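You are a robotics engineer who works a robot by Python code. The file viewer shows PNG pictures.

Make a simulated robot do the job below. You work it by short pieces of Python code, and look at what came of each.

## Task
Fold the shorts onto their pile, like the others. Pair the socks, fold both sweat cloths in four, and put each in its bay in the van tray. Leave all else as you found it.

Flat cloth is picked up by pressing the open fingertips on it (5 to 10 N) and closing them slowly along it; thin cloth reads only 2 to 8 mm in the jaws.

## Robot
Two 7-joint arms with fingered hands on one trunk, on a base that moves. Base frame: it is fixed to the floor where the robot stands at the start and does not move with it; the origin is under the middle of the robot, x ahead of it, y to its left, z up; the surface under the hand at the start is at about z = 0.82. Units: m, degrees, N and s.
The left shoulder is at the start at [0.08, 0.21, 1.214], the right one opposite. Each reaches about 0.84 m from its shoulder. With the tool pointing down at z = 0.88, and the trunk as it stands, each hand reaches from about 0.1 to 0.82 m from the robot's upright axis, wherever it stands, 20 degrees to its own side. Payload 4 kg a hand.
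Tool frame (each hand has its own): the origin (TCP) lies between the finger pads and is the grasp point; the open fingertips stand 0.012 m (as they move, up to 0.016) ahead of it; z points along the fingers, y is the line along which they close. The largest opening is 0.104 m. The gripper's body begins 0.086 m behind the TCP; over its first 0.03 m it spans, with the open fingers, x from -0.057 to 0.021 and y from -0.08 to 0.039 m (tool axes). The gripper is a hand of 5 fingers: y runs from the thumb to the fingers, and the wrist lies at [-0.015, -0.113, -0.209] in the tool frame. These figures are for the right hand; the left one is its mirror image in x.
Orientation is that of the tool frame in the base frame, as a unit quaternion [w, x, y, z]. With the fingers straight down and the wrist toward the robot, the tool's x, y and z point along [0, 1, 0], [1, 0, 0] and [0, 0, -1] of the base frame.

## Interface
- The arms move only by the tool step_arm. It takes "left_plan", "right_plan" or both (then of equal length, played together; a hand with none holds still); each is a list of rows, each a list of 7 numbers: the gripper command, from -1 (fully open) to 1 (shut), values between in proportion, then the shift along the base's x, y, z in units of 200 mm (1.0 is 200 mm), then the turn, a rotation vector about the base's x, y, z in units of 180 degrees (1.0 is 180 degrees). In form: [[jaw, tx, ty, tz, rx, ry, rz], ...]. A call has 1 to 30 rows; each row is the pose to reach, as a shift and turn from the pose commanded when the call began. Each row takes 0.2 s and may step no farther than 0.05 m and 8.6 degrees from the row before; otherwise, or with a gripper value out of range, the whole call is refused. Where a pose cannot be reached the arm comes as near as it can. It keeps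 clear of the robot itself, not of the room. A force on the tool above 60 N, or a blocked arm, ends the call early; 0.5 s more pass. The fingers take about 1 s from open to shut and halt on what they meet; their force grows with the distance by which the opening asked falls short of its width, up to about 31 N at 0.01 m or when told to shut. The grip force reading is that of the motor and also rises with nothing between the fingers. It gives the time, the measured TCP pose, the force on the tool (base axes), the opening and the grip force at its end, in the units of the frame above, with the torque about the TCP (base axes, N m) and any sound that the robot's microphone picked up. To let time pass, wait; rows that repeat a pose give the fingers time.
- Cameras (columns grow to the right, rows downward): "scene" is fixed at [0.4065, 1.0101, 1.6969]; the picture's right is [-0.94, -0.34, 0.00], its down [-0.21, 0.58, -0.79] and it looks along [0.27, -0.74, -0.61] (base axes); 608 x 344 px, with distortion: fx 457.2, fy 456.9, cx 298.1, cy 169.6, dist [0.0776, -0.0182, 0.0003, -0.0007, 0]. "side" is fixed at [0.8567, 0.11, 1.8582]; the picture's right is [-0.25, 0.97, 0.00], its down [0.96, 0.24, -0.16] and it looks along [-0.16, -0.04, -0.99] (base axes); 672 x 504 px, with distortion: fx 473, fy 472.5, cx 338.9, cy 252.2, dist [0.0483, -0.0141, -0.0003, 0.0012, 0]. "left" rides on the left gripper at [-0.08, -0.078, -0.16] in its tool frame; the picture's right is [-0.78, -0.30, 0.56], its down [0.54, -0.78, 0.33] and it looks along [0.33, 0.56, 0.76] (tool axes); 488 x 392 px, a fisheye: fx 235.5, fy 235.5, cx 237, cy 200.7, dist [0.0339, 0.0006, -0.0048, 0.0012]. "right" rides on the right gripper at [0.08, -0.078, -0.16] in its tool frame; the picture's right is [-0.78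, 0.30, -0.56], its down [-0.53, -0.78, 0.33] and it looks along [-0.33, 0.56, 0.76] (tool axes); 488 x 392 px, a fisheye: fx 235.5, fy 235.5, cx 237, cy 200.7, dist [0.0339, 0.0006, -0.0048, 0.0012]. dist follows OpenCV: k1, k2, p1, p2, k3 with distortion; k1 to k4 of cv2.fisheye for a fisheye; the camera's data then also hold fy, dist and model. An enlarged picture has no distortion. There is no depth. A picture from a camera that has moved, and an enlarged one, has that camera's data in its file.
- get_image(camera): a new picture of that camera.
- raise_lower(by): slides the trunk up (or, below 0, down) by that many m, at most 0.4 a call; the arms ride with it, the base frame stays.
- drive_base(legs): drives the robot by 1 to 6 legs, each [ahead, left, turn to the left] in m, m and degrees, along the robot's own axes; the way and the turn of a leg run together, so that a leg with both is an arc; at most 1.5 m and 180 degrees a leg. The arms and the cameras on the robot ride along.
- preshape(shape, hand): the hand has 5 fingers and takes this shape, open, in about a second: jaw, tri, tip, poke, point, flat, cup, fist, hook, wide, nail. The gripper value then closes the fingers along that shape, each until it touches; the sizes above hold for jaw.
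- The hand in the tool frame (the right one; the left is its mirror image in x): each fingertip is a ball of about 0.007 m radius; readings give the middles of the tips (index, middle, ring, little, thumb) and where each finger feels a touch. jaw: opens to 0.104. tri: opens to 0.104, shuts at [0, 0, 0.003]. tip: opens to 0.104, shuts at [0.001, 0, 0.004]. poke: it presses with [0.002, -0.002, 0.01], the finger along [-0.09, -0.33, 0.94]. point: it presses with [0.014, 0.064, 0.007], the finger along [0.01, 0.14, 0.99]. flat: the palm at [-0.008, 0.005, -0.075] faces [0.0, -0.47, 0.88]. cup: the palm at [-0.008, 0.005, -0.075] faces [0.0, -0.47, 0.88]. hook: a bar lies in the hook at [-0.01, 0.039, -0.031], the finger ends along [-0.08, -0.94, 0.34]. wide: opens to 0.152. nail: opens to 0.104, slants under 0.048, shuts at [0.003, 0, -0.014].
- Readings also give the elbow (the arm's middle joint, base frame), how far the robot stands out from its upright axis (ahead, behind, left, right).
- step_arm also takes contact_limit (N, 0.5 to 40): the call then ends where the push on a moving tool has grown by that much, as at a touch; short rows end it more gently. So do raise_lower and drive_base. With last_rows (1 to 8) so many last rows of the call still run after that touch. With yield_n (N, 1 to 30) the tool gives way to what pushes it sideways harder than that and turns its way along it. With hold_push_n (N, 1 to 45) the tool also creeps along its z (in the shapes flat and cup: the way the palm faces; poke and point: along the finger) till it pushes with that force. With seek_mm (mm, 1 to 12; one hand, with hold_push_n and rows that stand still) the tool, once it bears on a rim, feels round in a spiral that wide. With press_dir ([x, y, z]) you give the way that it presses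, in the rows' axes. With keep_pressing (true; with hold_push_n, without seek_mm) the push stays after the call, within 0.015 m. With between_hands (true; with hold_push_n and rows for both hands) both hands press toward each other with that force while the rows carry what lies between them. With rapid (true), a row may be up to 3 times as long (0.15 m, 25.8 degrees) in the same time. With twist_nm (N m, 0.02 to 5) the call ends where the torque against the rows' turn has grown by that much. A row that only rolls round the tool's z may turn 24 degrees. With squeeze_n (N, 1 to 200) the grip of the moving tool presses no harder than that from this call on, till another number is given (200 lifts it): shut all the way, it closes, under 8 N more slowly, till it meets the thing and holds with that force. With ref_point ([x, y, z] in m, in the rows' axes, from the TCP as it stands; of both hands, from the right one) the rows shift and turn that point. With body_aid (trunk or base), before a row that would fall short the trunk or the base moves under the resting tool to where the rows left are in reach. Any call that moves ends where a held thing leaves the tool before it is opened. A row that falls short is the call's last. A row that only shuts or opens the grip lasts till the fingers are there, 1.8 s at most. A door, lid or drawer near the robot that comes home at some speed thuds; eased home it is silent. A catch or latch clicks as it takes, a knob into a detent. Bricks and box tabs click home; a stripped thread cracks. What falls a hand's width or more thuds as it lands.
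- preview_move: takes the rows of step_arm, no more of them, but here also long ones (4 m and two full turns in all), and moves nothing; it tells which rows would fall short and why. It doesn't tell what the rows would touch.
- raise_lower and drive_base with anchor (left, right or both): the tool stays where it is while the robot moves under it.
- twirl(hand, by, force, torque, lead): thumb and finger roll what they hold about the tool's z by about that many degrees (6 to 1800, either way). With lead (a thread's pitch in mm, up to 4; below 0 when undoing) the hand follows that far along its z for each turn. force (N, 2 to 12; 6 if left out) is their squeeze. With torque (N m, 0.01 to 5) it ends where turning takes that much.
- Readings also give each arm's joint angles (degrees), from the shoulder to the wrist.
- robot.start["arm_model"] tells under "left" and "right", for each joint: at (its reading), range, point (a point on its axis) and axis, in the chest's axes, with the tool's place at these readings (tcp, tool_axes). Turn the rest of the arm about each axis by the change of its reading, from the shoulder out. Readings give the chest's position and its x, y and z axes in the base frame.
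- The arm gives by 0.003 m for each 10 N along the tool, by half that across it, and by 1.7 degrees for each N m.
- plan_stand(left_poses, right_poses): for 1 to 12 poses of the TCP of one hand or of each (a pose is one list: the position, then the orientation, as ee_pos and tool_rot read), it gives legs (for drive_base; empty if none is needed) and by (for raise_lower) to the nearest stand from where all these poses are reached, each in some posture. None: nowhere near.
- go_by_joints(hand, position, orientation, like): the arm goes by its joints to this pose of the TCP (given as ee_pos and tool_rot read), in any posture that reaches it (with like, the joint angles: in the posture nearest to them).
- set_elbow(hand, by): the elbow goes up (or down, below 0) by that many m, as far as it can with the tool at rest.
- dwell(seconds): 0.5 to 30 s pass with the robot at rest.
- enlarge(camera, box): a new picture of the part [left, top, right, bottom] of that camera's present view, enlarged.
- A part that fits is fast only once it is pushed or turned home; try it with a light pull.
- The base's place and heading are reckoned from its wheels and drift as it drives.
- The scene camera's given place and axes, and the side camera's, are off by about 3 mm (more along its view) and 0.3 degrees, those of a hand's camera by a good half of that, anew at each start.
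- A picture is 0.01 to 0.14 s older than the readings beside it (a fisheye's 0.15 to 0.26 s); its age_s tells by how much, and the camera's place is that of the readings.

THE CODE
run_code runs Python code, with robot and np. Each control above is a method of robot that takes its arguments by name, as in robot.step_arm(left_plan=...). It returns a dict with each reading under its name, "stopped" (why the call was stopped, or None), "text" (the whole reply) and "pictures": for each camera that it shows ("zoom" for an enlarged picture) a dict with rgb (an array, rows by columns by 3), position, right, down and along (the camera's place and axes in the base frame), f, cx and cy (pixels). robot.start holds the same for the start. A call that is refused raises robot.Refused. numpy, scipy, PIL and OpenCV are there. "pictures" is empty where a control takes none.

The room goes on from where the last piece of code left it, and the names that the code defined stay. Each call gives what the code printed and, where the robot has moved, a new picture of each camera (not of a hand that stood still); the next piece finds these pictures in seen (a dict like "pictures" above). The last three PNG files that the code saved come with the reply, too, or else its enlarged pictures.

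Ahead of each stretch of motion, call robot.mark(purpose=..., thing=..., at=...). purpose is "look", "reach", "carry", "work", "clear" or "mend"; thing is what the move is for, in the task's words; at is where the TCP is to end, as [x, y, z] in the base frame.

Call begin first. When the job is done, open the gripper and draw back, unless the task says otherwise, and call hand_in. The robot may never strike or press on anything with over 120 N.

Request:
begin()

```text
The code runs in /workdir/runs/start0.
time: 0.0
left_ee_pos: [0.4786, 0.2228, 1.0193]
left_tool_rot: [0.001, 0.707, 0.707, 0.0]
left_ft_force: [0.7, -0.3, 0.1]
left_moment: [0.01, 0.0, -0.03]
left_finger_gap: 0.1037
left_finger_force: 0.0
left_shape: jaw
left_fingertips: [[-0.0058, 0.058, 0.0026], [0.0114, 0.0585, 0.0031], [0.0283, 0.0607, 0.0006], [0.0428, 0.0578, -0.0196], [0.0005, -0.0587, 0.0015]]
left_joint angles: [5.4, 35.1, 0.3, 116.2, 3.7, -114.3, -3.1]
left_elbow: [0.2363, 0.2221, 0.9575]
right_ee_pos: [0.5118, -0.1964, 0.9732]
right_tool_rot: [-0.001, 0.707, 0.707, -0.001]
right_ft_force: [0.1, -0.2, 0.1]
right_moment: [-0.01, -0.01, -0.02]
right_finger_gap: 0.1038
right_finger_force: 0.1
right_shape: jaw
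right_fingertips: [[0.0061, 0.0582, 0.0034], [-0.0107, 0.0584, 0.0037], [-0.0283, 0.0592, 0.0], [-0.0433, 0.0575, -0.0196], [0.0, -0.0583, 0.0018]]
right_joint angles: [4.8, 30.4, -5.6, 108.8, 2.3, -102.0, 2.3]
right_elbow: [0.2124, -0.224, 0.9457]
trunk travel left (down, up): [-0.589, 0.251]
robot x, y, heading: [-0.0019, 0.0018, -0.0]
stands out: [0.588, 0.27, 0.285, 0.28]
chest position: [0.0027, 0.0011, 1.2138]
chest axes: [[1.0, 0.0, -0.0025], [0.0, 1.0, -0.0001], [0.0025, 0.0001, 1.0]]
at 0 s; pictures: scene, right, left, side
```

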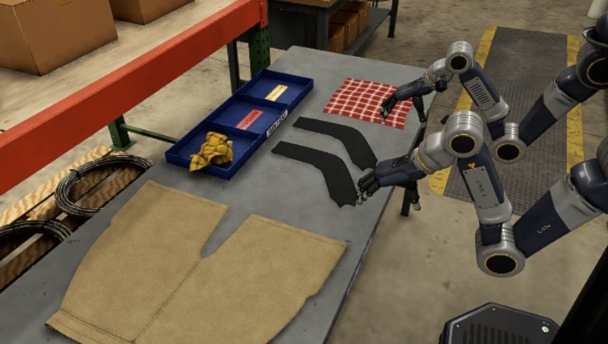

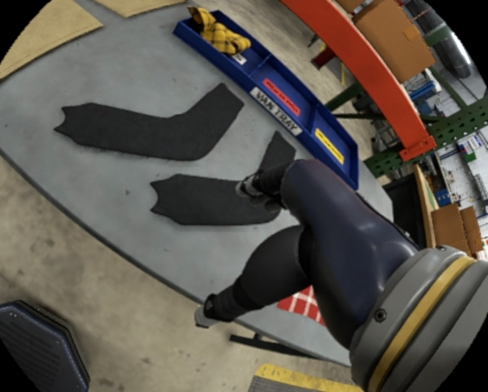

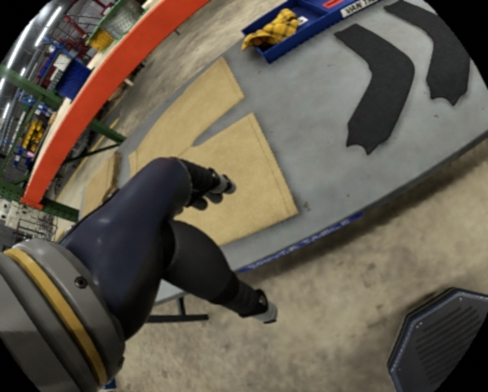

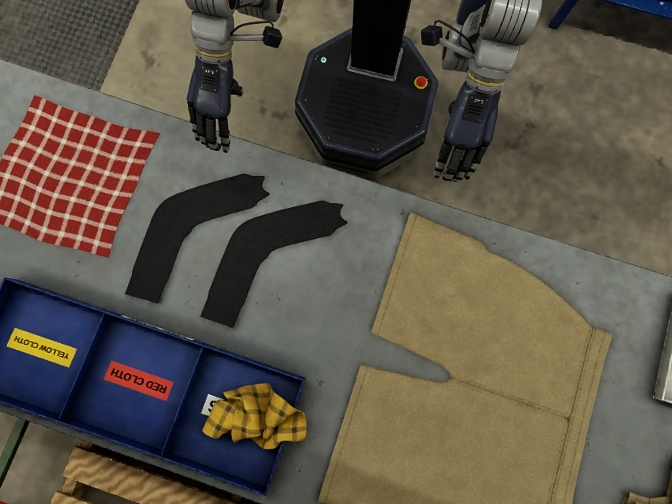

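```python
import numpy as np, cv2
from PIL import Image
print(robot.start.keys())
for k,v in robot.start['pictures'].items():
    print(k,{a:(b if a!='rgb' else b.shape) for a,b in v.items()})
print(robot.start['arm_model'])
def save(rgb,name,s=1):
    im=Image.fromarray(rgb)
    if s!=1: im=im.resize((int(im.width*s),int(im.height*s)),Image.LANCZOS)
    im.save(name)
save(robot.start['pictures']['side']['rgb'],'side.png',2)
save(robot.start['pictures']['scene']['rgb'],'scene.png',2)
save(robot.start['pictures']['left']['rgb'],'left.png',2.5)
```

```text
dict_keys(['stopped', 'text', 'time', 'left_ee_pos', 'left_tool_rot', 'left_ft_force', 'left_moment', 'left_finger_gap', 'left_finger_force', 'left_shape', 'left_fingertips', 'left_joint angles', 'left_elbow', 'right_ee_pos', 'right_tool_rot', 'right_ft_force', 'right_moment', 'right_finger_gap', 'right_finger_force', 'right_shape', 'right_fingertips', 'right_joint angles', 'right_elbow', 'trunk travel left (down, up)', 'robot x, y, heading', 'stands out', 'chest position', 'chest axes', 'pictures', 'arm_model'])
scene {'position': array([0.4065, 1.0101, 1.6969]), 'right': array([-0.9401, -0.3408,  0.    ]), 'down': array([-0.2091,  0.5768, -0.7897]), 'along': array([ 0.2691, -0.7424, -0.6135]), 'f': 457.2, 'cx': 298.1, 'cy': 169.6, 'fy': 456.9, 'dist': array([ 0.0776, -0.0182,  0.0003, -0.0007,  0.    ]), 'model': 'radial', 'age_s': 0.048, 'rgb': (344, 608, 3)}
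right {'position': array([ 0.4338, -0.1154,  1.1339]), 'right': array([ 0.2957, -0.7771,  0.5557]), 'down': array([-0.7778, -0.5336, -0.3324]), 'along': array([ 0.5548, -0.3339, -0.7621]), 'f': 235.5, 'cx': 237.0, 'cy': 200.7, 'fy': 235.5, 'dist': array([ 0.0339,  0.0006, -0.0048,  0.0012]), 'model': 'fisheye', 'age_s': 0.222, 'rgb': (392, 488, 3)}
left {'position': array([0.4009, 0.144 , 1.18  ]), 'right': array([-0.2974, -0.7764, -0.5555]), 'down': array([-0.7769,  0.5351, -0.332 ]), 'along': array([ 0.555 ,  0.3329, -0.7623]), 'f': 235.5, 'cx': 237.0, 'cy': 200.7, 'fy': 235.5, 'dist': array([ 0.0339,  0.0006, -0.0048,  0.0012]), 'model': 'fisheye', 'age_s': 0.187, 'rgb': (392, 488, 3)}
side {'position': array([0.8567, 0.11  , 1.8582]), 'right': array([-0.2466,  0.9691,  0.    ]), 'down': array([ 0.9565,  0.2434, -0.1608]), 'along': array([-0.1559, -0.0397, -0.987 ]), 'f': 473.0, 'cx': 338.9, 'cy': 252.2, 'fy': 472.5, 'dist': array([ 0.0483, -0.0141, -0.0003,  0.0012,  0.    ]), 'model': 'radial', 'age_s': 0.045, 'rgb': (504, 672, 3)}
{'left': {'at': [5.4, 35.1, 0.29, 116.24, 3.66, -114.35, -3.06], 'range': [[-107.0, 107.0], [-66.0, 124.0], [-147.0, 147.0], [2.0, 147.0], [-164.0, 164.0], [-115.0, 115.0], [-172.0, 172.0]], 'point': [[0.0768, 0.2099, 0.0703], [0.077, 0.2099, 0.0003], [0.1287, 0.2148, -0.0732], [0.2331, 0.2245, -0.2562], [0.2612, 0.2276, -0.1623], [0.358, 0.2377, 0.0169], [0.4004, 0.2376, -0.0388]], 'axis': [[-0.0025, -0.0001, 1.0], [0.094, -0.9956, 0.0002], [-0.5745, -0.0541, 0.8167], [0.0981, -0.9952, 0.0031], [-0.4748, -0.0495, -0.8787], [0.0421, -0.9986, 0.0335], [-0.6051, 0.0012, 0.7961]], 'slides': [False, False, False, False, False, False, False], 'tcp': [0.4724, 0.2224, -0.1918], 'tool_axes': [[0.0004, 1.0, -0.0012], [1.0, -0.0004, 0.0042], [0.0042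, -0.0012, -1.0]]}, 'right': {'at': [4.76, 30.4, -5.6, 108.81, 2.28, -101.96, 2.25], 'range': [[-107.0, 107.0], [-66.0, 124.0], [-147.0, 147.0], [2.0, 147.0], [-164.0, 164.0], [-115.0, 115.0], [-172.0, 172.0]], 'point': [[0.0768, -0.2101, 0.0703], [0.077, -0.2101, 0.0003], [0.1225, -0.2138, -0.0772], [0.2116, -0.2232, -0.2682], [0.2592, -0.2189, -0.1826], [0.3924, -0.2111, -0.0282], [0.4347, -0.2111, -0.084]], 'axis': [[0.0025, 0.0001, -1.0], [-0.0831, -0.9965, -0.0003], [0.5064, -0.042, -0.8613], [0.0011, -0.9988, 0.0494], [0.6529, 0.0381, 0.7565], [0.0313, -0.9992, 0.0234], [0.605, 0.0003, -0.7962]], 'slides': [False, False, False, False, False, False, False], 'tcp': [0.5067, -0.196, -0.237], 'tool_axes': [[0.0, 1.0, 0.0004], [1.0, 0.0, 0.004], [0.004, 0.0004, -1.0]]}}
at 0 s; pictures: side.png, scene.png, left.png
```

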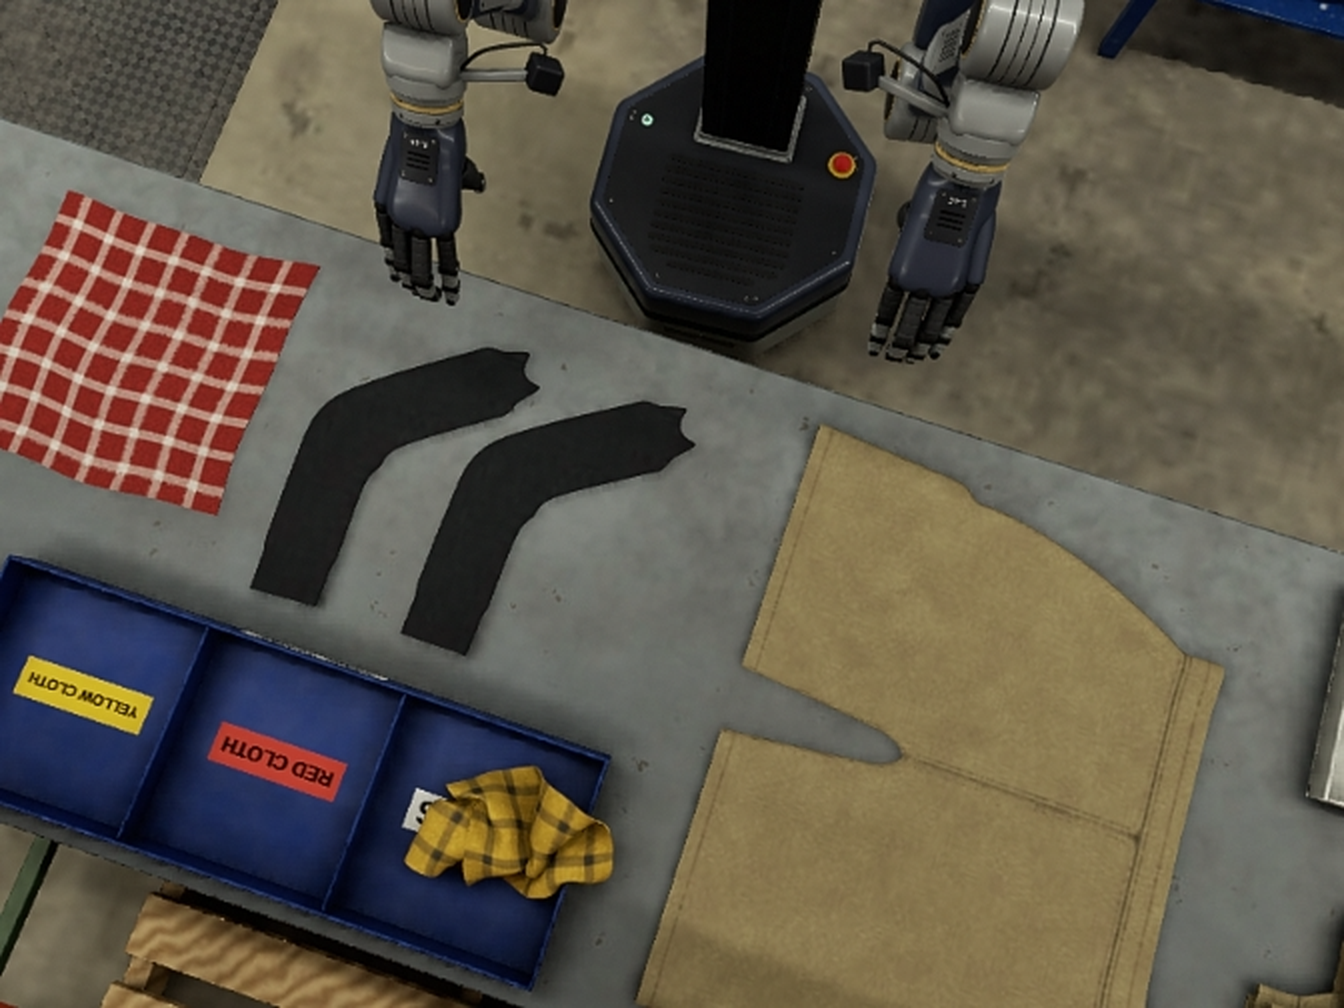

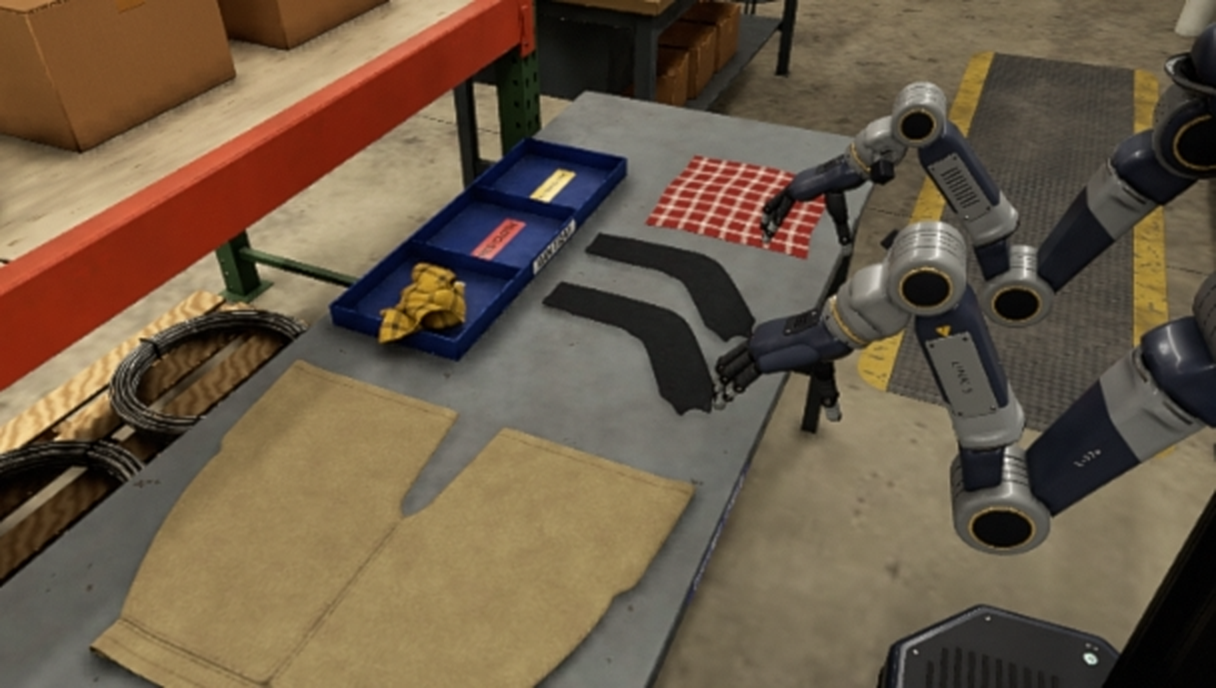

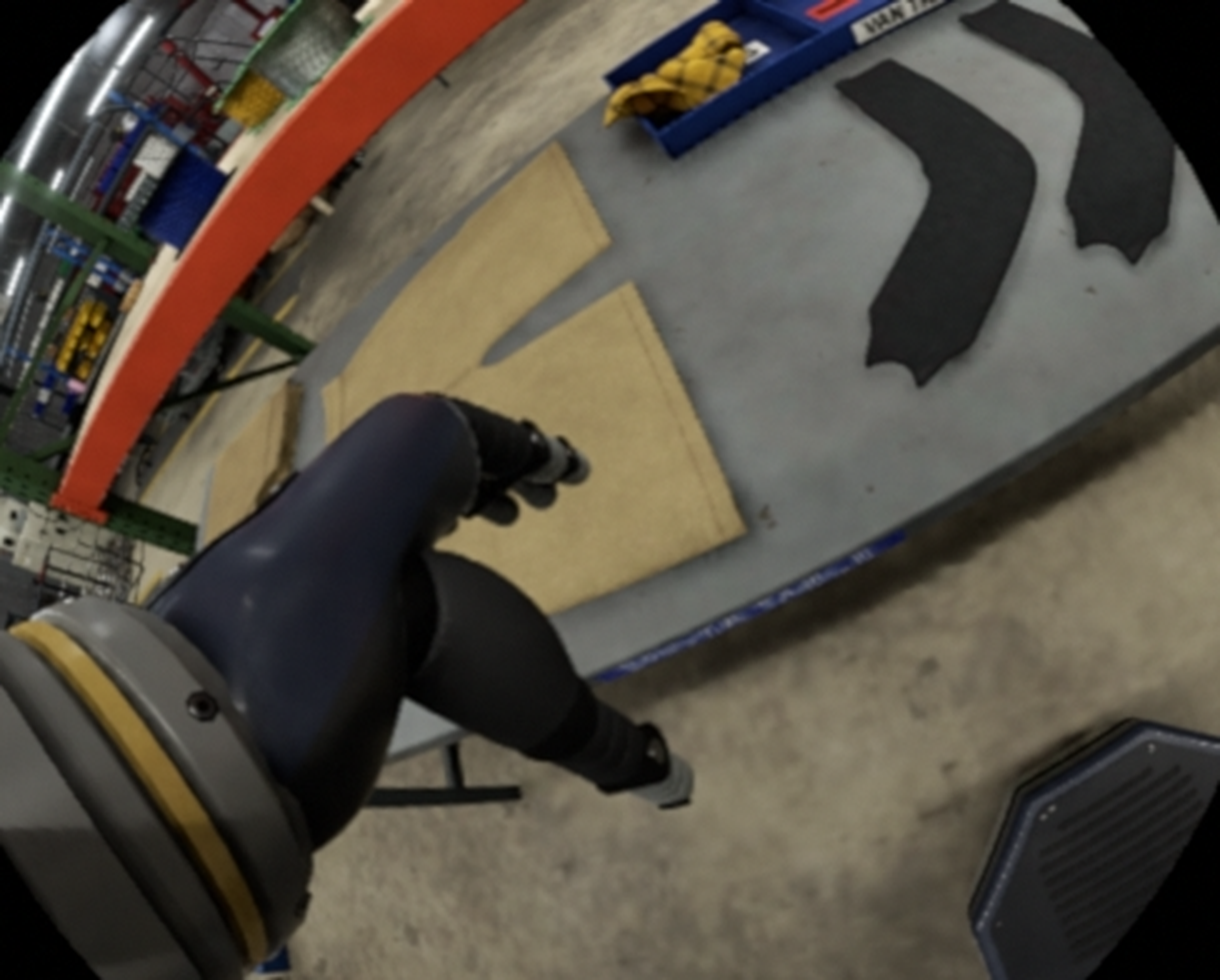

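```python
def proj(c,P):
    P=np.asarray(P,float).reshape(-1,3)
    d=P-np.asarray(c['position'])
    X=d@np.asarray(c['right']);Y=d@np.asarray(c['down']);Z=d@np.asarray(c['along'])
    fx=c['f'];fy=c.get('fy',fx);dist=c.get('dist',None);m=c.get('model',None)
    if m=='fisheye':
        r=np.hypot(X,Y)+1e-12;th=np.arctan2(r,Z);k=dist
        td=th*(1+k[0]*th**2+k[1]*th**4+k[2]*th**6+k[3]*th**8)
        u=fx*td*X/r+c['cx'];v=fy*td*Y/r+c['cy'];ok=th<1.5
    else:
        ok=Z>0.01;Z=np.where(ok,Z,1);x=X/Z;y=Y/Z
        if dist is not None and m is not None:
            k1,k2,p1,p2,k3=dist;r2=x*x+y*y;ok&=r2<1.6
            f=1+k1*r2+k2*r2**2+k3*r2**3
            x,y=x*f+2*p1*x*y+p2*(r2+2*x*x),y*f+p1*(r2+2*y*y)+2*p2*x*y
        u=fx*x+c['cx'];v=fy*y+c['cy']
    return np.stack([np.where(ok,u,-1e4),np.where(ok,v,-1e4)],1)
def ray(c,u,v):
    fx=c['f'];fy=c.get('fy',fx);dist=c.get('dist',None);m=c.get('model',None)
    K=np.array([[fx,0,c['cx']],[0,fy,c['cy']],[0,0,1.]])
    p=np.array([[[u,v]]],float)
    if m=='fisheye':
        x=(u-c['cx'])/fx;y=(v-c['cy'])/fy;td=np.hypot(x,y)+1e-12;th=td;k=dist
        for i in range(30): th=td/(1+k[0]*th**2+k[1]*th**4+k[2]*th**6+k[3]*th**8)
        l=np.array([np.sin(th)*x/td,np.sin(th)*y/td,np.cos(th)])
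    elif m is not None and dist is not None:
        x,y=cv2.undistortPoints(p,K,np.asarray(dist,float))[0,0];l=np.array([x,y,1])
    else: l=np.array([(u-c['cx'])/fx,(v-c['cy'])/fy,1])
    d=l[0]*np.asarray(c['right'])+l[1]*np.asarray(c['down'])+l[2]*np.asarray(c['along'])
    return d/np.linalg.norm(d)
def bp(c,u,v,z=0.82):
    d=ray(c,u,v);o=np.asarray(c['position']);return o+d*(z-o[2])/d[2]
def tri(obs):
    A=np.zeros((3,3));b=np.zeros(3)
    for c,u,v in obs:
        d=ray(c,u,v);M=np.eye(3)-np.outer(d,d);A+=M;b+=M@np.asarray(c['position'])
    P=np.linalg.solve(A,b)
    return P,[float(np.linalg.norm(np.cross(P-np.asarray(c['position']),ray(c,u,v)))) for c,u,v in obs]
def ortho(c,x0,x1,y0,y1,z=0.82,ppm=1000,name=None,grid=0.05,pts=()):
    # picture: up = +x, left = +y
    H=int((x1-x0)*ppm);W=int((y1-y0)*ppm)
    xs=x1-(np.arange(H)+.5)/ppm;ys=y1-(np.arange(W)+.5)/ppm
    Xg,Yg=np.meshgrid(xs,ys,indexing='ij')
    uv=proj(c,np.stack([Xg,Yg,np.full_like(Xg,z)],-1)).reshape(H,W,2).astype(np.float32)
    im=cv2.remap(np.ascontiguousarray(c['rgb']),uv[...,0],uv[...,1],cv2.INTER_CUBIC)
    raw=im.copy()
    if grid:
        ov=im.copy()
        for x in np.arange(np.ceil(x0/grid-1e-6)*grid,x1,grid):
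            r=int((x1-x)*ppm);cv2.line(ov,(0,r),(W,r),(0,255,255),1)
        for y in np.arange(np.ceil(y0/grid-1e-6)*grid,y1,grid):
            q=int((y1-y)*ppm);cv2.line(ov,(q,0),(q,H),(0,255,255),1)
        im=cv2.addWeighted(ov,.25,im,.75,0)
        for x in np.arange(np.ceil(x0/grid-1e-6)*grid,x1,grid):
            r=int((x1-x)*ppm);cv2.putText(im,'%.2f'%x,(2,r-2),0,.4,(255,255,255),1,cv2.LINE_AA)
        for y in np.arange(np.ceil(y0/grid-1e-6)*grid,y1,grid):
            q=int((y1-y)*ppm);cv2.putText(im,'%.2f'%y,(q+1,12),0,.38,(255,255,255),1,cv2.LINE_AA)
    for p in pts:
        cv2.circle(im,(int((y1-p[1])*ppm),int((x1-p[0])*ppm)),4,(255,0,255),1,cv2.LINE_AA)
    if name: Image.fromarray(im).save(name)
    return raw
S0=robot.start['pictures']
ortho(S0['side'],0.3,1.3,-0.8,0.9,name='o1.png',ppm=900)
ortho(S0['scene'],0.3,1.3,-0.8,0.9,name='o2.png',ppm=900)
ortho(S0['left'],0.3,1.3,-0.2,1.5,name='o3.png',ppm=900)
```

```text
at 0 s; pictures: o1.png, o2.png, o3.png
```

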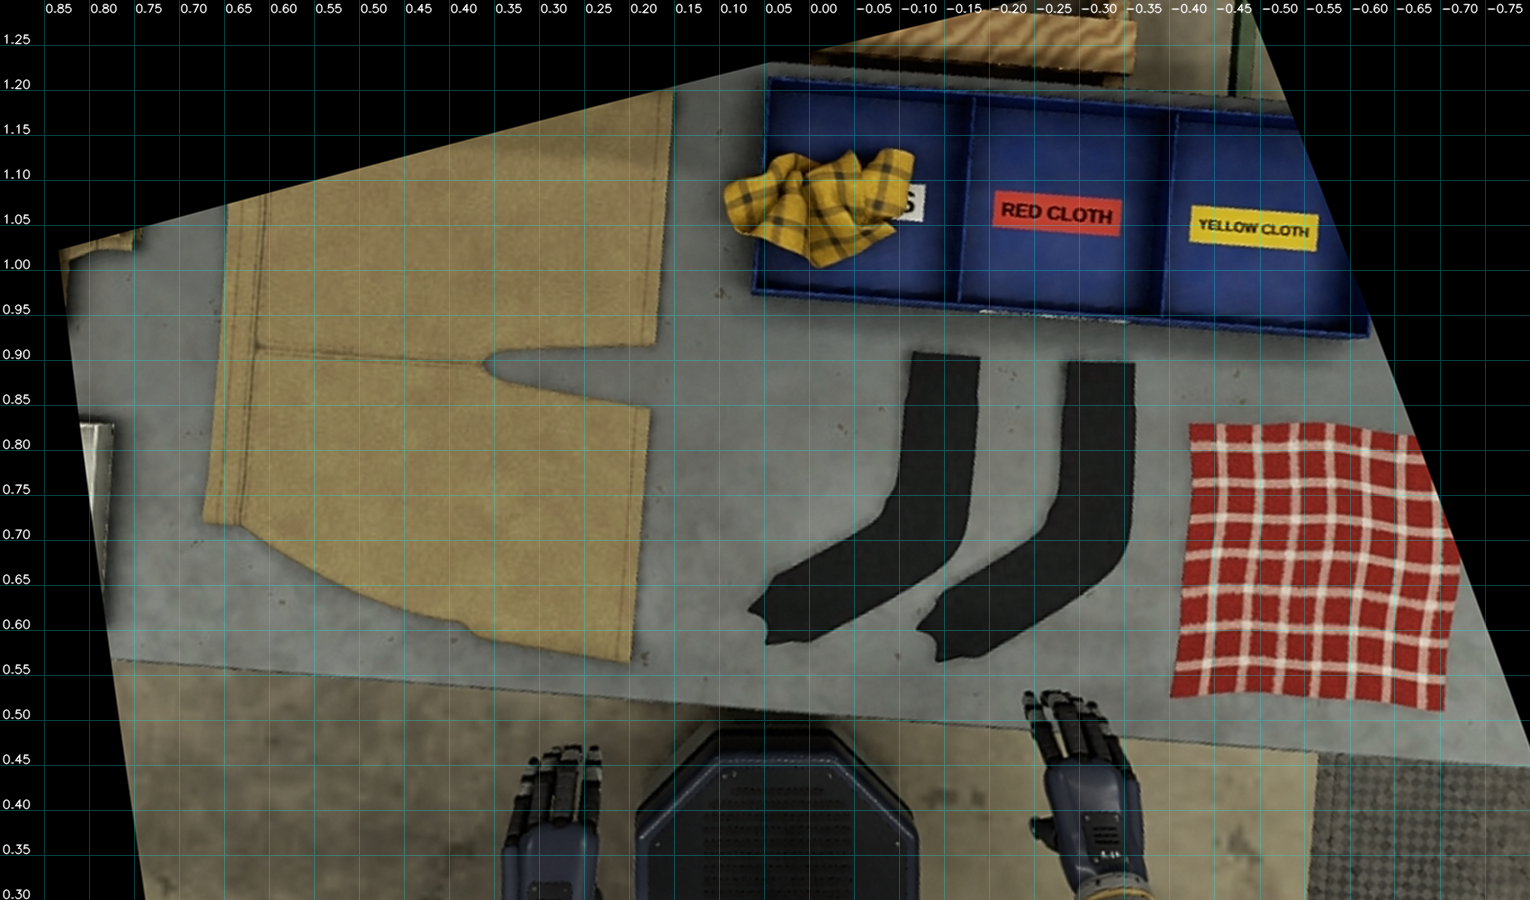

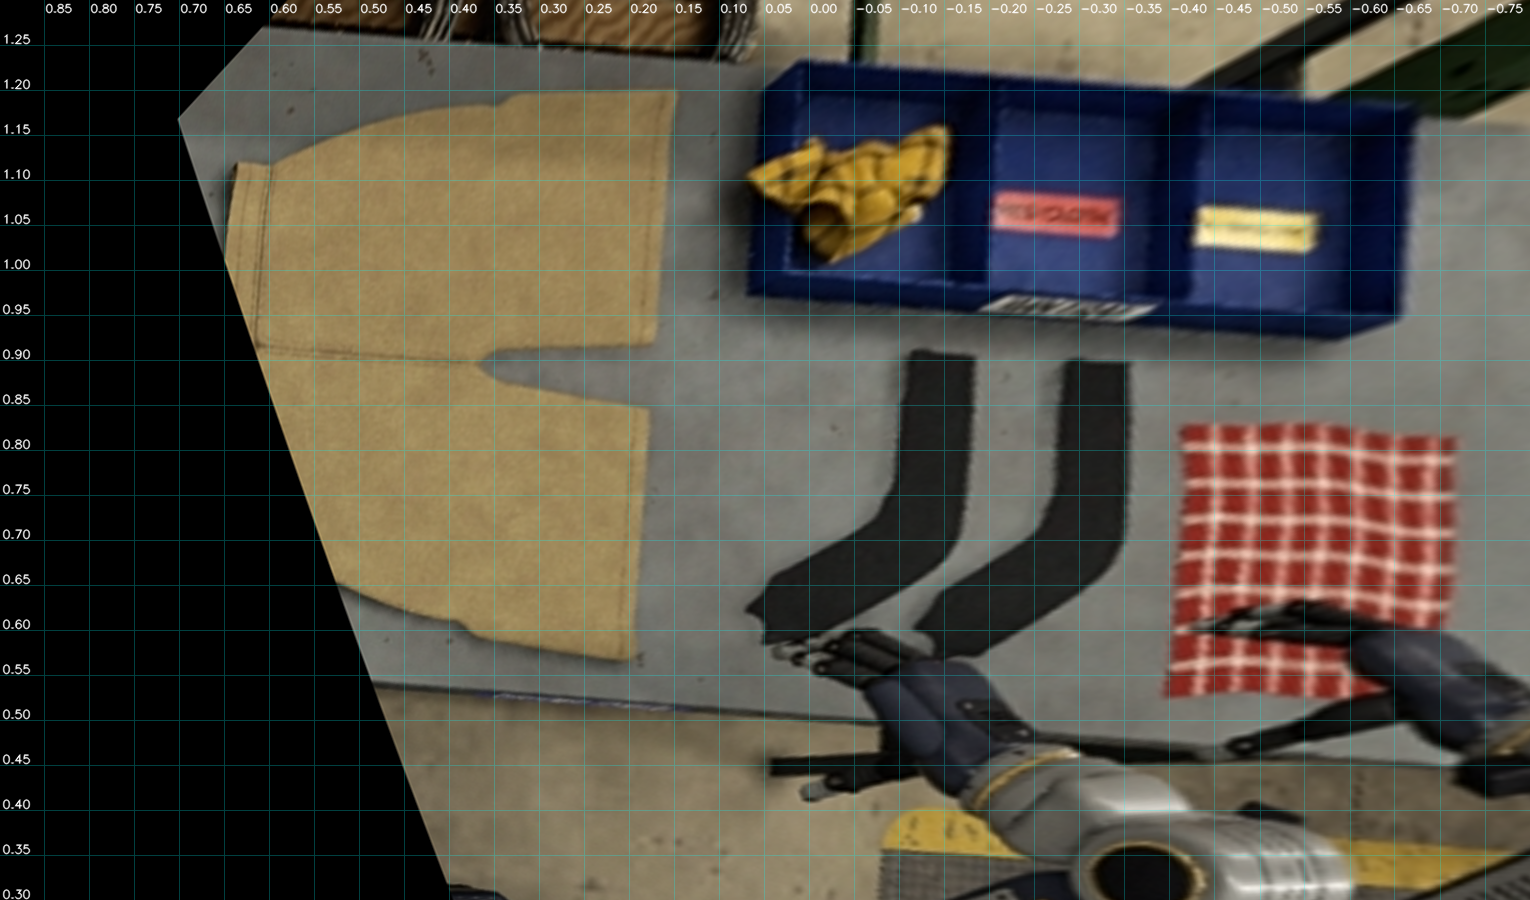

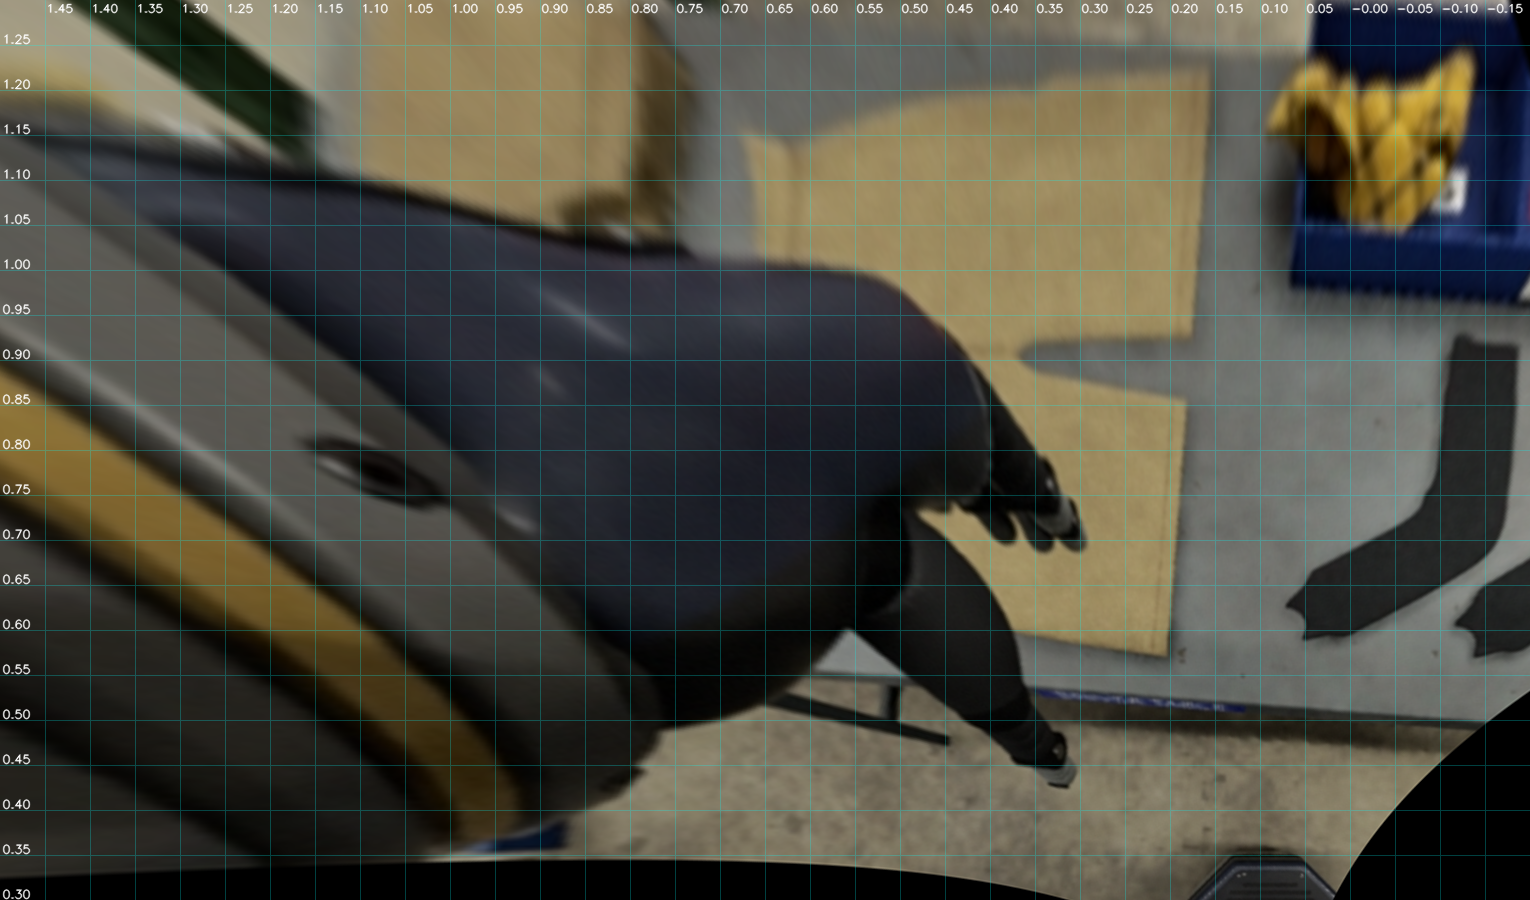

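```python
def zoom(cam,box,name=None):
    r=robot.enlarge(camera=cam,box=box);c=r['pictures']['zoom']
    if name: Image.fromarray(c['rgb']).save(name)
    return c
z1=zoom('left',[50,120,170,250],'z1.png')
z2=zoom('side',[180,360,330,480],'z2.png')
z3=zoom('side',[560,290,672,504],'z3.png')
print({a:(b if a!='rgb' else b.shape) for a,b in z1.items()})
```

```text
{'position': array([0.4009, 0.144 , 1.18  ]), 'right': array([-0.2974, -0.7764, -0.5555]), 'down': array([-0.7769,  0.5351, -0.332 ]), 'along': array([ 0.555 ,  0.3329, -0.7623]), 'f': 656.7, 'cx': 679.7, 'cy': 303.5, 'age_s': 0.187, 'rgb': (488, 488, 3)}
at 0 s; pictures: z1.png, z2.png, z3.png
```

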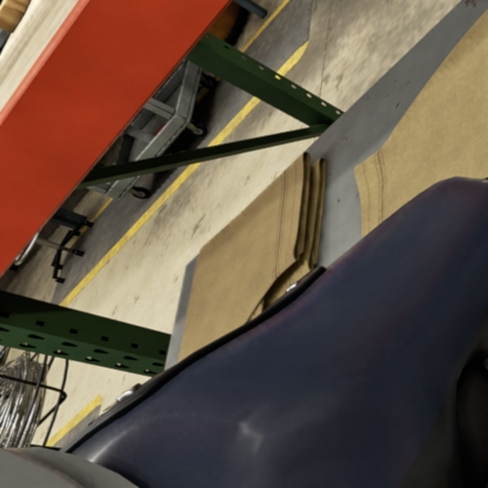

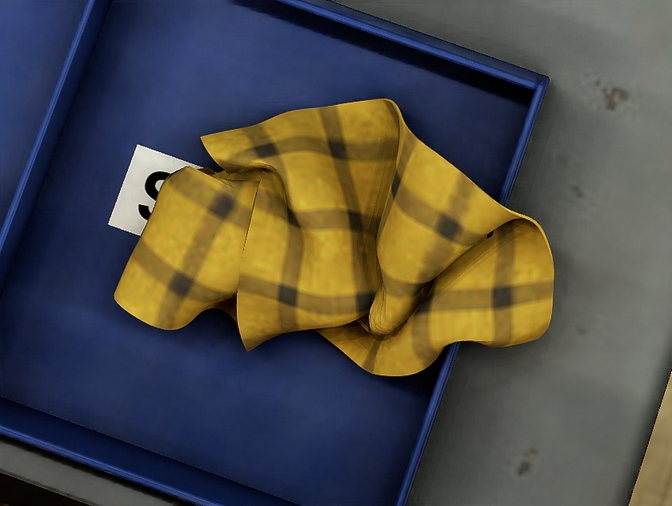

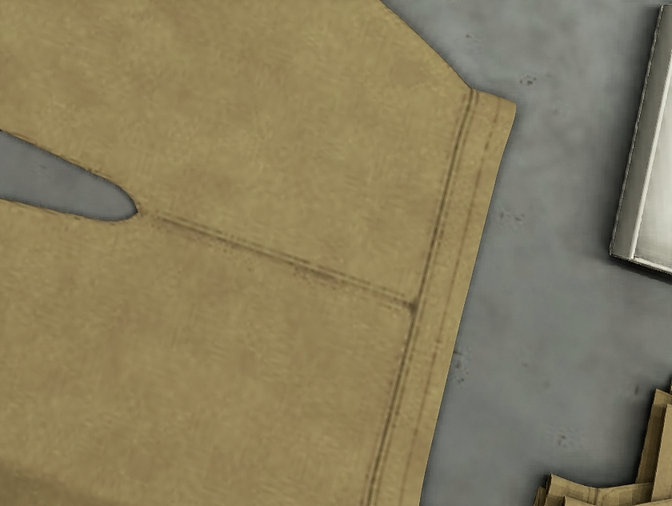

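```python
z1=zoom('left',[80,145,135,205],'z1.png')
z2=zoom('side',[610,440,672,504],'z2.png')
z3=zoom('side',[110,160,360,340],'z3.png')
```

```text
at 0 s; pictures: z1.png, z2.png, z3.png
```

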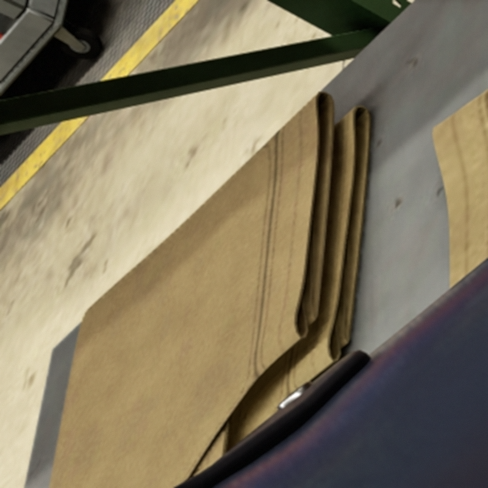

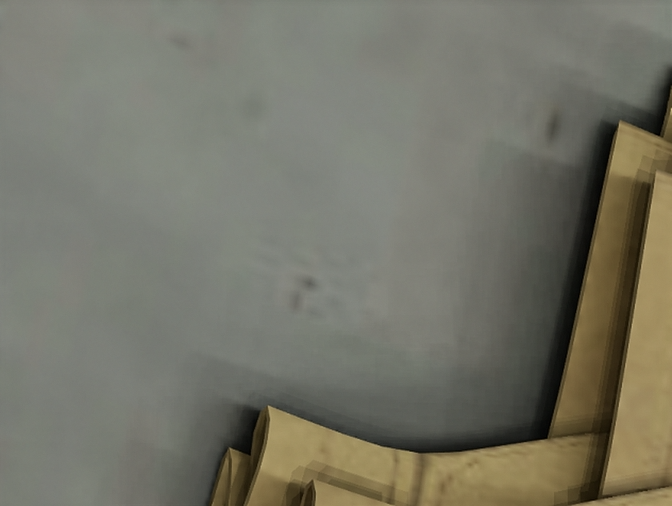

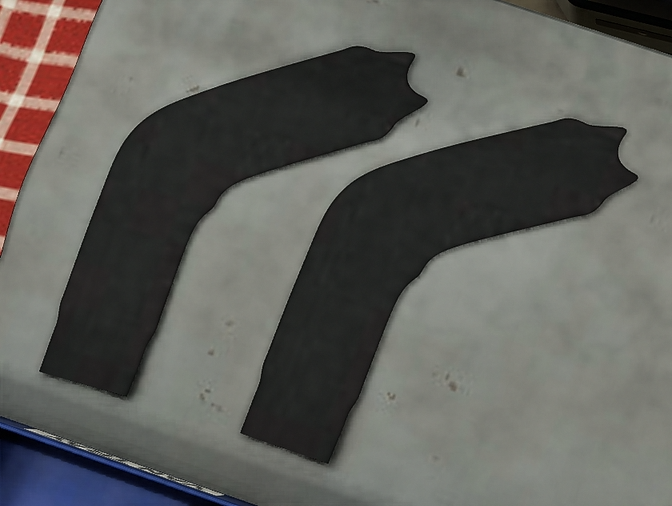

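```python
z4=zoom('scene',[150,60,330,190],'z1.png')
z5=zoom('left',[120,230,380,390],'z2.png')
z6=zoom('right',[150,0,400,200],'z3.png')
```

```text
at 0 s; pictures: z1.png, z2.png, z3.png
```

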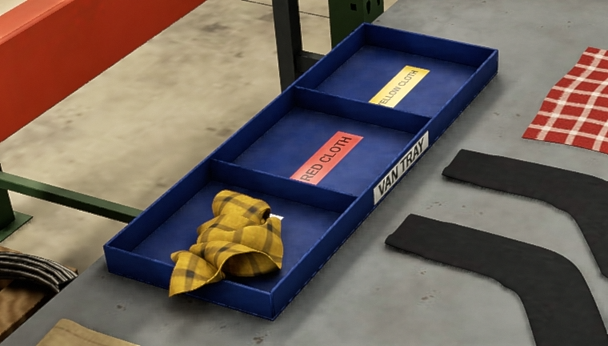

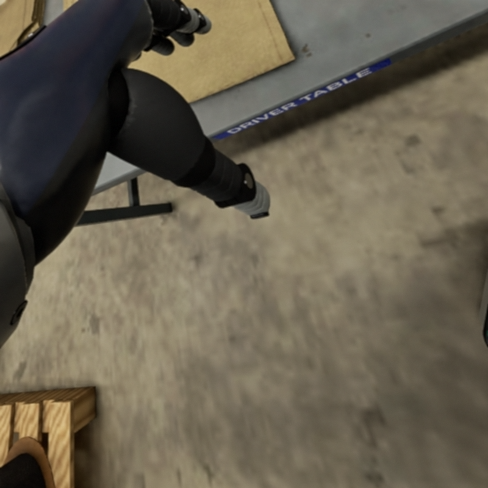

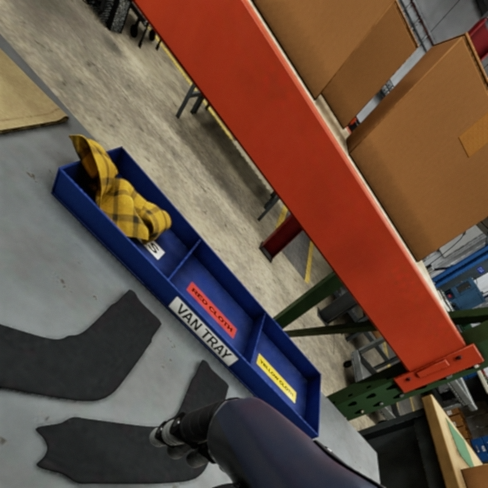

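```python
sd,sc,lf,rt=S0['side'],S0['scene'],S0['left'],S0['right']
# table height from shorts corners seen in both fixed cameras
for nm,a,b,l in [('hem near out',(821,426),(695,486),(746,535)),('hem near in',(742,664),(504,428),(633,282)),('hem far in',(722,730),(457,410),(611,243)),('crotch',(903,755),(402,517),(482,364)),('sock cuff',(402,633),(562,282),(890,59)),('red corner',(319,266),(808,258),None),('red c2',(218,514),(646,223),None)]:
    obs=[(sd,a[0]/2-.25,a[1]/2-.25),(sc,b[0]/2-.25,b[1]/2-.25)]
    print(nm,np.round(tri(obs)[0],4),np.round(tri(obs)[1],4))
    if l: print('   left',np.round(bp(lf,l[0]/2.5-.3,l[1]/2.5-.3,0.822),4))
print('tray corners')
for a,b in [((610,758),(459,347)),((531,988),(330,305)),((10,557),(627,157))]:
    P,e=tri([(sd,a[0]/2-.25,a[1]/2-.25),(sc,b[0]/2-.25,b[1]/2-.25)]);print(np.round(P,4),np.round(e,4))
print('foot L',bp(lf,520/2.5,795/2.5,0.02),bp(lf,375/2.5,797/2.5,0.02),bp(lf,455/2.5,785/2.5,0.04))
print('leg R',bp(sc,810/2,430/2,0.0))
print('table corners',bp(sc,585/2,92/2),bp(sc,868/2,137/2))
print('pile', [np.round(bp(z1,u,v,z),3) for u,v,z in [(322,95,.87),(300,335,.87),(85,315,.87),(362,110,.83),(345,345,.83),(52,352,.82)]])
print('pile side',[np.round(bp(z2,u,v,z),3) for u,v,z in [(268,407,.845),(230,450,.825),(310,483,.87),(620,122,.83),(655,172,.85)]])
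za=zoom('scene',[420,0,608,344],'z1.png')
zb=zoom('side',[270,0,470,200],'z2.png')
zc=zoom('right',[0,200,330,392],'z3.png')
```

```text
hem near out [0.5664 0.2008 0.8249] [0.0009 0.0009]
   left [0.5676 0.2047 0.822 ]
hem near in [0.845  0.1782 0.8174] [0.0003 0.0003]
   left [0.8478 0.1805 0.822 ]
hem far in [0.9181 0.1737 0.8249] [0.0011 0.0011]
   left [0.9221 0.1769 0.822 ]
crotch [0.8962 0.3668 0.8169] [0.0018 0.0018]
   left [0.9002 0.365  0.822 ]
sock cuff [ 0.9037 -0.1886  0.8149] [0.0004 0.0004]
   left [ 0.9099 -0.1846  0.822 ]
red corner [ 0.5228 -0.4032  0.8162] [0.0008 0.0008]
red c2 [ 0.8274 -0.4219  0.8167] [0.0001 0.0001]
tray corners
[0.9707 0.0654 0.8436] [0.0016 0.0016]
[1.2008 0.0477 0.8528] [0. 0.]
[ 0.9241 -0.5958  0.8535] [0.0005 0.0005]
foot L [0.63389248 1.11518796 0.02      ] [0.78473403 1.69836677 0.02      ] [0.71884421 1.31012565 0.04      ]
leg R [ 0.47908483 -0.8661609   0.        ]
table corners [ 1.1429487 -0.9437412  0.82     ] [ 0.48229212 -0.91979758  0.82      ]
pile [array([1.159, 0.692, 0.87 ]), array([0.985, 0.706, 0.87 ]), array([1.186, 0.949, 0.87 ]), array([1.202, 0.72 , 0.83 ]), array([1.02 , 0.734, 0.83 ]), array([1.31 , 1.124, 0.82 ])]
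pile side [array([1.018, 0.737, 0.845]), array([1.034, 0.742, 0.825]), array([1.028, 0.734, 0.87 ]), array([0.93 , 0.824, 0.83 ]), array([0.938, 0.82 , 0.85 ])]
at 0 s; pictures: z1.png, z2.png, z3.png
```

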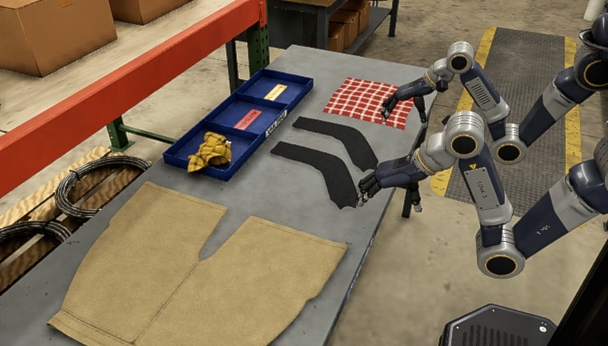

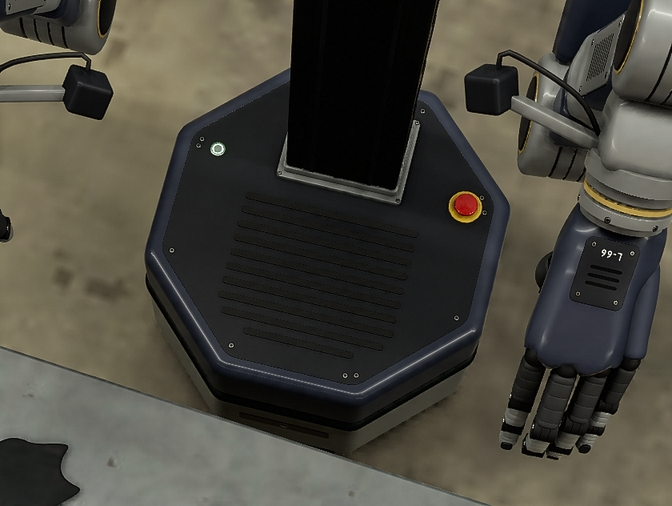

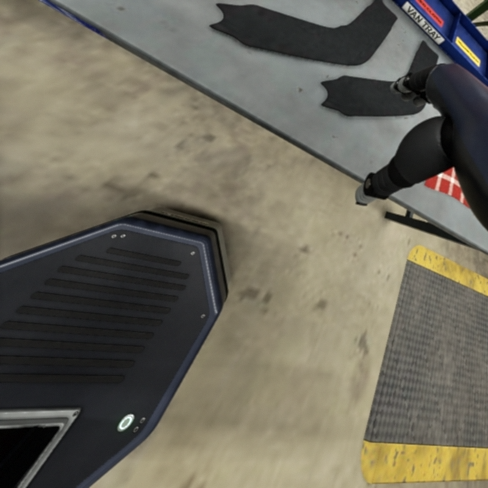

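```python
from scipy.spatial.transform import Rotation as Rot
from scipy.optimize import least_squares
print('column plate corner',tri([(zb,277,175),(zc,80,410)]),'lamp',tri([(zb,218,149),(zc,126,422)]))
print('base front',tri([(zb,231,345),(zc,192,253)]))
print('col foot',bp(zb,287,167,.3),bp(zb,397,190,.3))
# beam
print('beam end',tri([(sc,266,27),(z6,396,388)]), tri([(sc,266,27),(z6,405,392)]))
AM=robot.start['arm_model']
def fk(side,q):
    m=AM[side];R=np.eye(3);t=np.zeros(3);pts=[]
    for i in range(7):
        p=np.array(m['point'][i]);a=np.array(m['axis'][i]);a=a/np.linalg.norm(a)
        pts.append(R@p+t)
        Ri=Rot.from_rotvec(a*np.radians(q[i]-m['at'][i])).as_matrix()
        t=R@(p-Ri@p)+t;R=R@Ri
    return R@np.array(m['tcp'])+t,R@np.array(m['tool_axes']).T,np.array(pts)
def ik(side,p,Rt,q0):
    m=AM[side];lo=np.array(m['range'])[:,0]+1;hi=np.array(m['range'])[:,1]-1
    q0=np.clip(q0,lo+.01,hi-.01)
    def f(q):
        a,R,_=fk(side,q)
        return np.r_[(a-p)*100,Rot.from_matrix(R@Rt.T).as_rotvec()*20,(q-q0)*0.001]
    s=least_squares(f,q0,bounds=(lo,hi))
    a,R,pts=fk(side,s.x)
    return s.x,np.linalg.norm(a-p),np.degrees(Rot.from_matrix(R@Rt.T).magnitude()),pts
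R0=np.array([[0,1,0],[1,0,0],[0,0,-1.]]).T
def ori(yaw=0,tilt=0,roll=0):
    # tilt>0: fingers point ahead (along yaw); roll about the closing line
    return Rot.from_euler('z',yaw,degrees=True).as_matrix()@Rot.from_euler('y',-tilt,degrees=True).as_matrix()@Rot.from_euler('x',roll,degrees=True).as_matrix()@R0
for side,sg in (('left',1),('right',-1)):
    q=np.array(AM[side]['at'])
    for x,z,tl in [(.6,.9,0),(.75,.83,0),(.78,.825,0),(.80,.825,0),(.82,.825,0),(.75,.95,0),(.6,1.08,10),(.5,1.1,15),(.4,1.08,20),(.3,1.0,25),(.22,.9,25),(.2,.85,25)]:
        q,e,er,pts=ik(side,np.array([x,sg*.21,z-1.214]),ori(0,tl),q)
        print(side,x,z,tl,np.round(q),round(e,4),round(er,1),'elbow',np.round(pts[3]+[0,0,1.214],3))
```

```text
column plate corner (array([-0.03780304, -0.0879883 ,  0.29031381]), [0.0032947982209126673, 0.003294798220912693]) lamp (array([-0.04586284, -0.17511688,  0.30625642]), [0.002837991021551645, 0.0028379910215516548])
base front (array([ 0.20755625, -0.08858033,  0.25819858]), [0.004851169704076011, 0.0048511697040759345])
col foot [-0.04359738 -0.07610216  0.3       ] [-0.04774078  0.08000925  0.3       ]
beam end (array([ 1.22008512, -0.8167718 ,  0.94417495]), [0.0016998736598118909, 0.0016998736598118596]) (array([ 1.22776542, -0.84342954,  0.94387843]), [0.008432300355964394, 0.008432300355964786])
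left 0.6 0.9 0 [  3.  34.  -1.  83.   2. -80.  -1.] 0.0 0.0 elbow [0.229 0.218 0.955]
left 0.75 0.83 0 [  2.  64.  -1.  18.   2. -45.  -2.] 0.0 0.0 elbow [0.337 0.218 1.063]
left 0.78 0.825 0 [  1.  71.  -0.   3.   1. -34.  -2.] 0.0109 2.5 elbow [0.354 0.217 1.097]
left 0.8 0.825 0 [  1.  71.   2.   3.  -1. -32.  -1.] 0.0232 5.0 elbow [0.353 0.215 1.096]
left 0.82 0.825 0 [  1.  70.   4.   3.  -4. -29.  -1.] 0.0362 7.3 elbow [0.353 0.213 1.095]
left 0.75 0.95 0 [  0.  67.   5.  34.  -3. -64.  -3.] 0.0 0.0 elbow [0.347 0.208 1.081]
left 0.6 1.08 10 [ -2.  51.   5.  94.  -2. -98.  -4.] 0.0 0.0 elbow [0.297 0.202 1.01 ]
left 0.5 1.1 15 [  -2.   43.    6.  120.   -1. -111.   -5.] 0.0 0.0 elbow [0.267 0.202 0.981]
left 0.4 1.08 20 [ -25.   31.   32.  144.   -7. -114.  -18.] 0.0 0.0 elbow [0.202 0.14  0.95 ]
left 0.3 1.0 25 [ -5. -65.  18. 146.  51. -16. -34.] 0.0304 8.7 elbow [-0.202  0.227  1.104]
left 0.22 0.9 25 [  83.  -65.   17.  138.   78.  -87. -106.] 0.0 0.0 elbow [ 0.047 -0.068  1.105]
left 0.2 0.85 25 [  81.  -61.   20.  127.   80.  -86. -113.] 0.0 0.0 elbow [ 0.041 -0.059  1.085]
right 0.6 0.9 0 [  6.  34.  -5.  83.   3. -80.   0.] 0.0 0.0 elbow [ 0.228 -0.226  0.955]
right 0.75 0.83 0 [  2.  64.  -4.  18.   4. -45.  -1.] 0.0 0.0 elbow [ 0.337 -0.221  1.063]
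right 0.78 0.825 0 [  2.  71.  -6.   3.   6. -34.  -2.] 0.0108 2.5 elbow [ 0.354 -0.219  1.097]
right 0.8 0.825 0 [  2.  71. -10.   3.  10. -32.  -1.] 0.0231 5.0 elbow [ 0.353 -0.221  1.096]
right 0.82 0.825 0 [  2.  70. -18.   3.  17. -29.   0.] 0.0361 7.3 elbow [ 0.353 -0.224  1.097]
right 0.75 0.95 0 [  7.  68. -20.  34.  16. -64.   4.] 0.0 0.0 elbow [ 0.346 -0.251  1.086]
right 0.6 1.08 10 [ 16.  52. -19.  94.  13. -97.  10.] 0.0 0.0 elbow [ 0.293 -0.28   1.017]
right 0.5 1.1 15 [  20.   44.  -19.  120.   14. -109.   11.] 0.0 0.0 elbow [ 0.261 -0.282  0.987]
right 0.4 1.08 20 [  24.   28.  -19.  144.   12. -113.    8.] 0.0 0.0 elbow [ 0.19  -0.268  0.942]
right 0.3 1.0 25 [ 77. -55.  -5. 146.  66. -80. -82.] 0.0304 8.8 elbow [0.02  0.04  1.057]
right 0.22 0.9 25 [  83.  -65.   17.  138.   78.  -87. -106.] 0.0 0.0 elbow [0.047 0.068 1.105]
right 0.2 0.85 25 [  81.  -61.   20.  127.   80.  -87. -113.] 0.0 0.0 elbow [0.042 0.059 1.085]
at 0 s; pictures: none, as the robot has not moved
```

```python
za=zoom('scene',[470,110,608,260],'z1.png')
def line2(ca,a1,a2,cb,b1,b2):
    n1=np.cross(ray(ca,*a1),ray(ca,*a2));n2=np.cross(ray(cb,*b1),ray(cb,*b2))
    out=[]
    for y in (-0.5,0.2,0.9):
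        A=np.array([n1,n2,[0,1,0]]);b=np.array([n1@ca['position'],n2@cb['position'],y]);out.append(np.round(np.linalg.solve(A,b),3))
    return out
print('beam bottom',line2(sc,(0,193),(250,30),z6,(135,0),(395,350)))
print('beam top',line2(sc,(0,135),(235,10),z6,(255,5),(460,320)))
save(sc['rgb'][60:344,400:608],'z2.png',4)
save(lf['rgb'][250:392,60:260],'z3.png',5)
```

```text
beam bottom [array([ 1.235, -0.5  ,  0.991]), array([1.307, 0.2  , 0.988]), array([1.38 , 0.9  , 0.985])]
beam top [array([ 1.226, -0.5  ,  1.107]), array([1.33 , 0.2  , 1.098]), array([1.435, 0.9  , 1.089])]
at 0 s; pictures: z1.png, z2.png, z3.png
```

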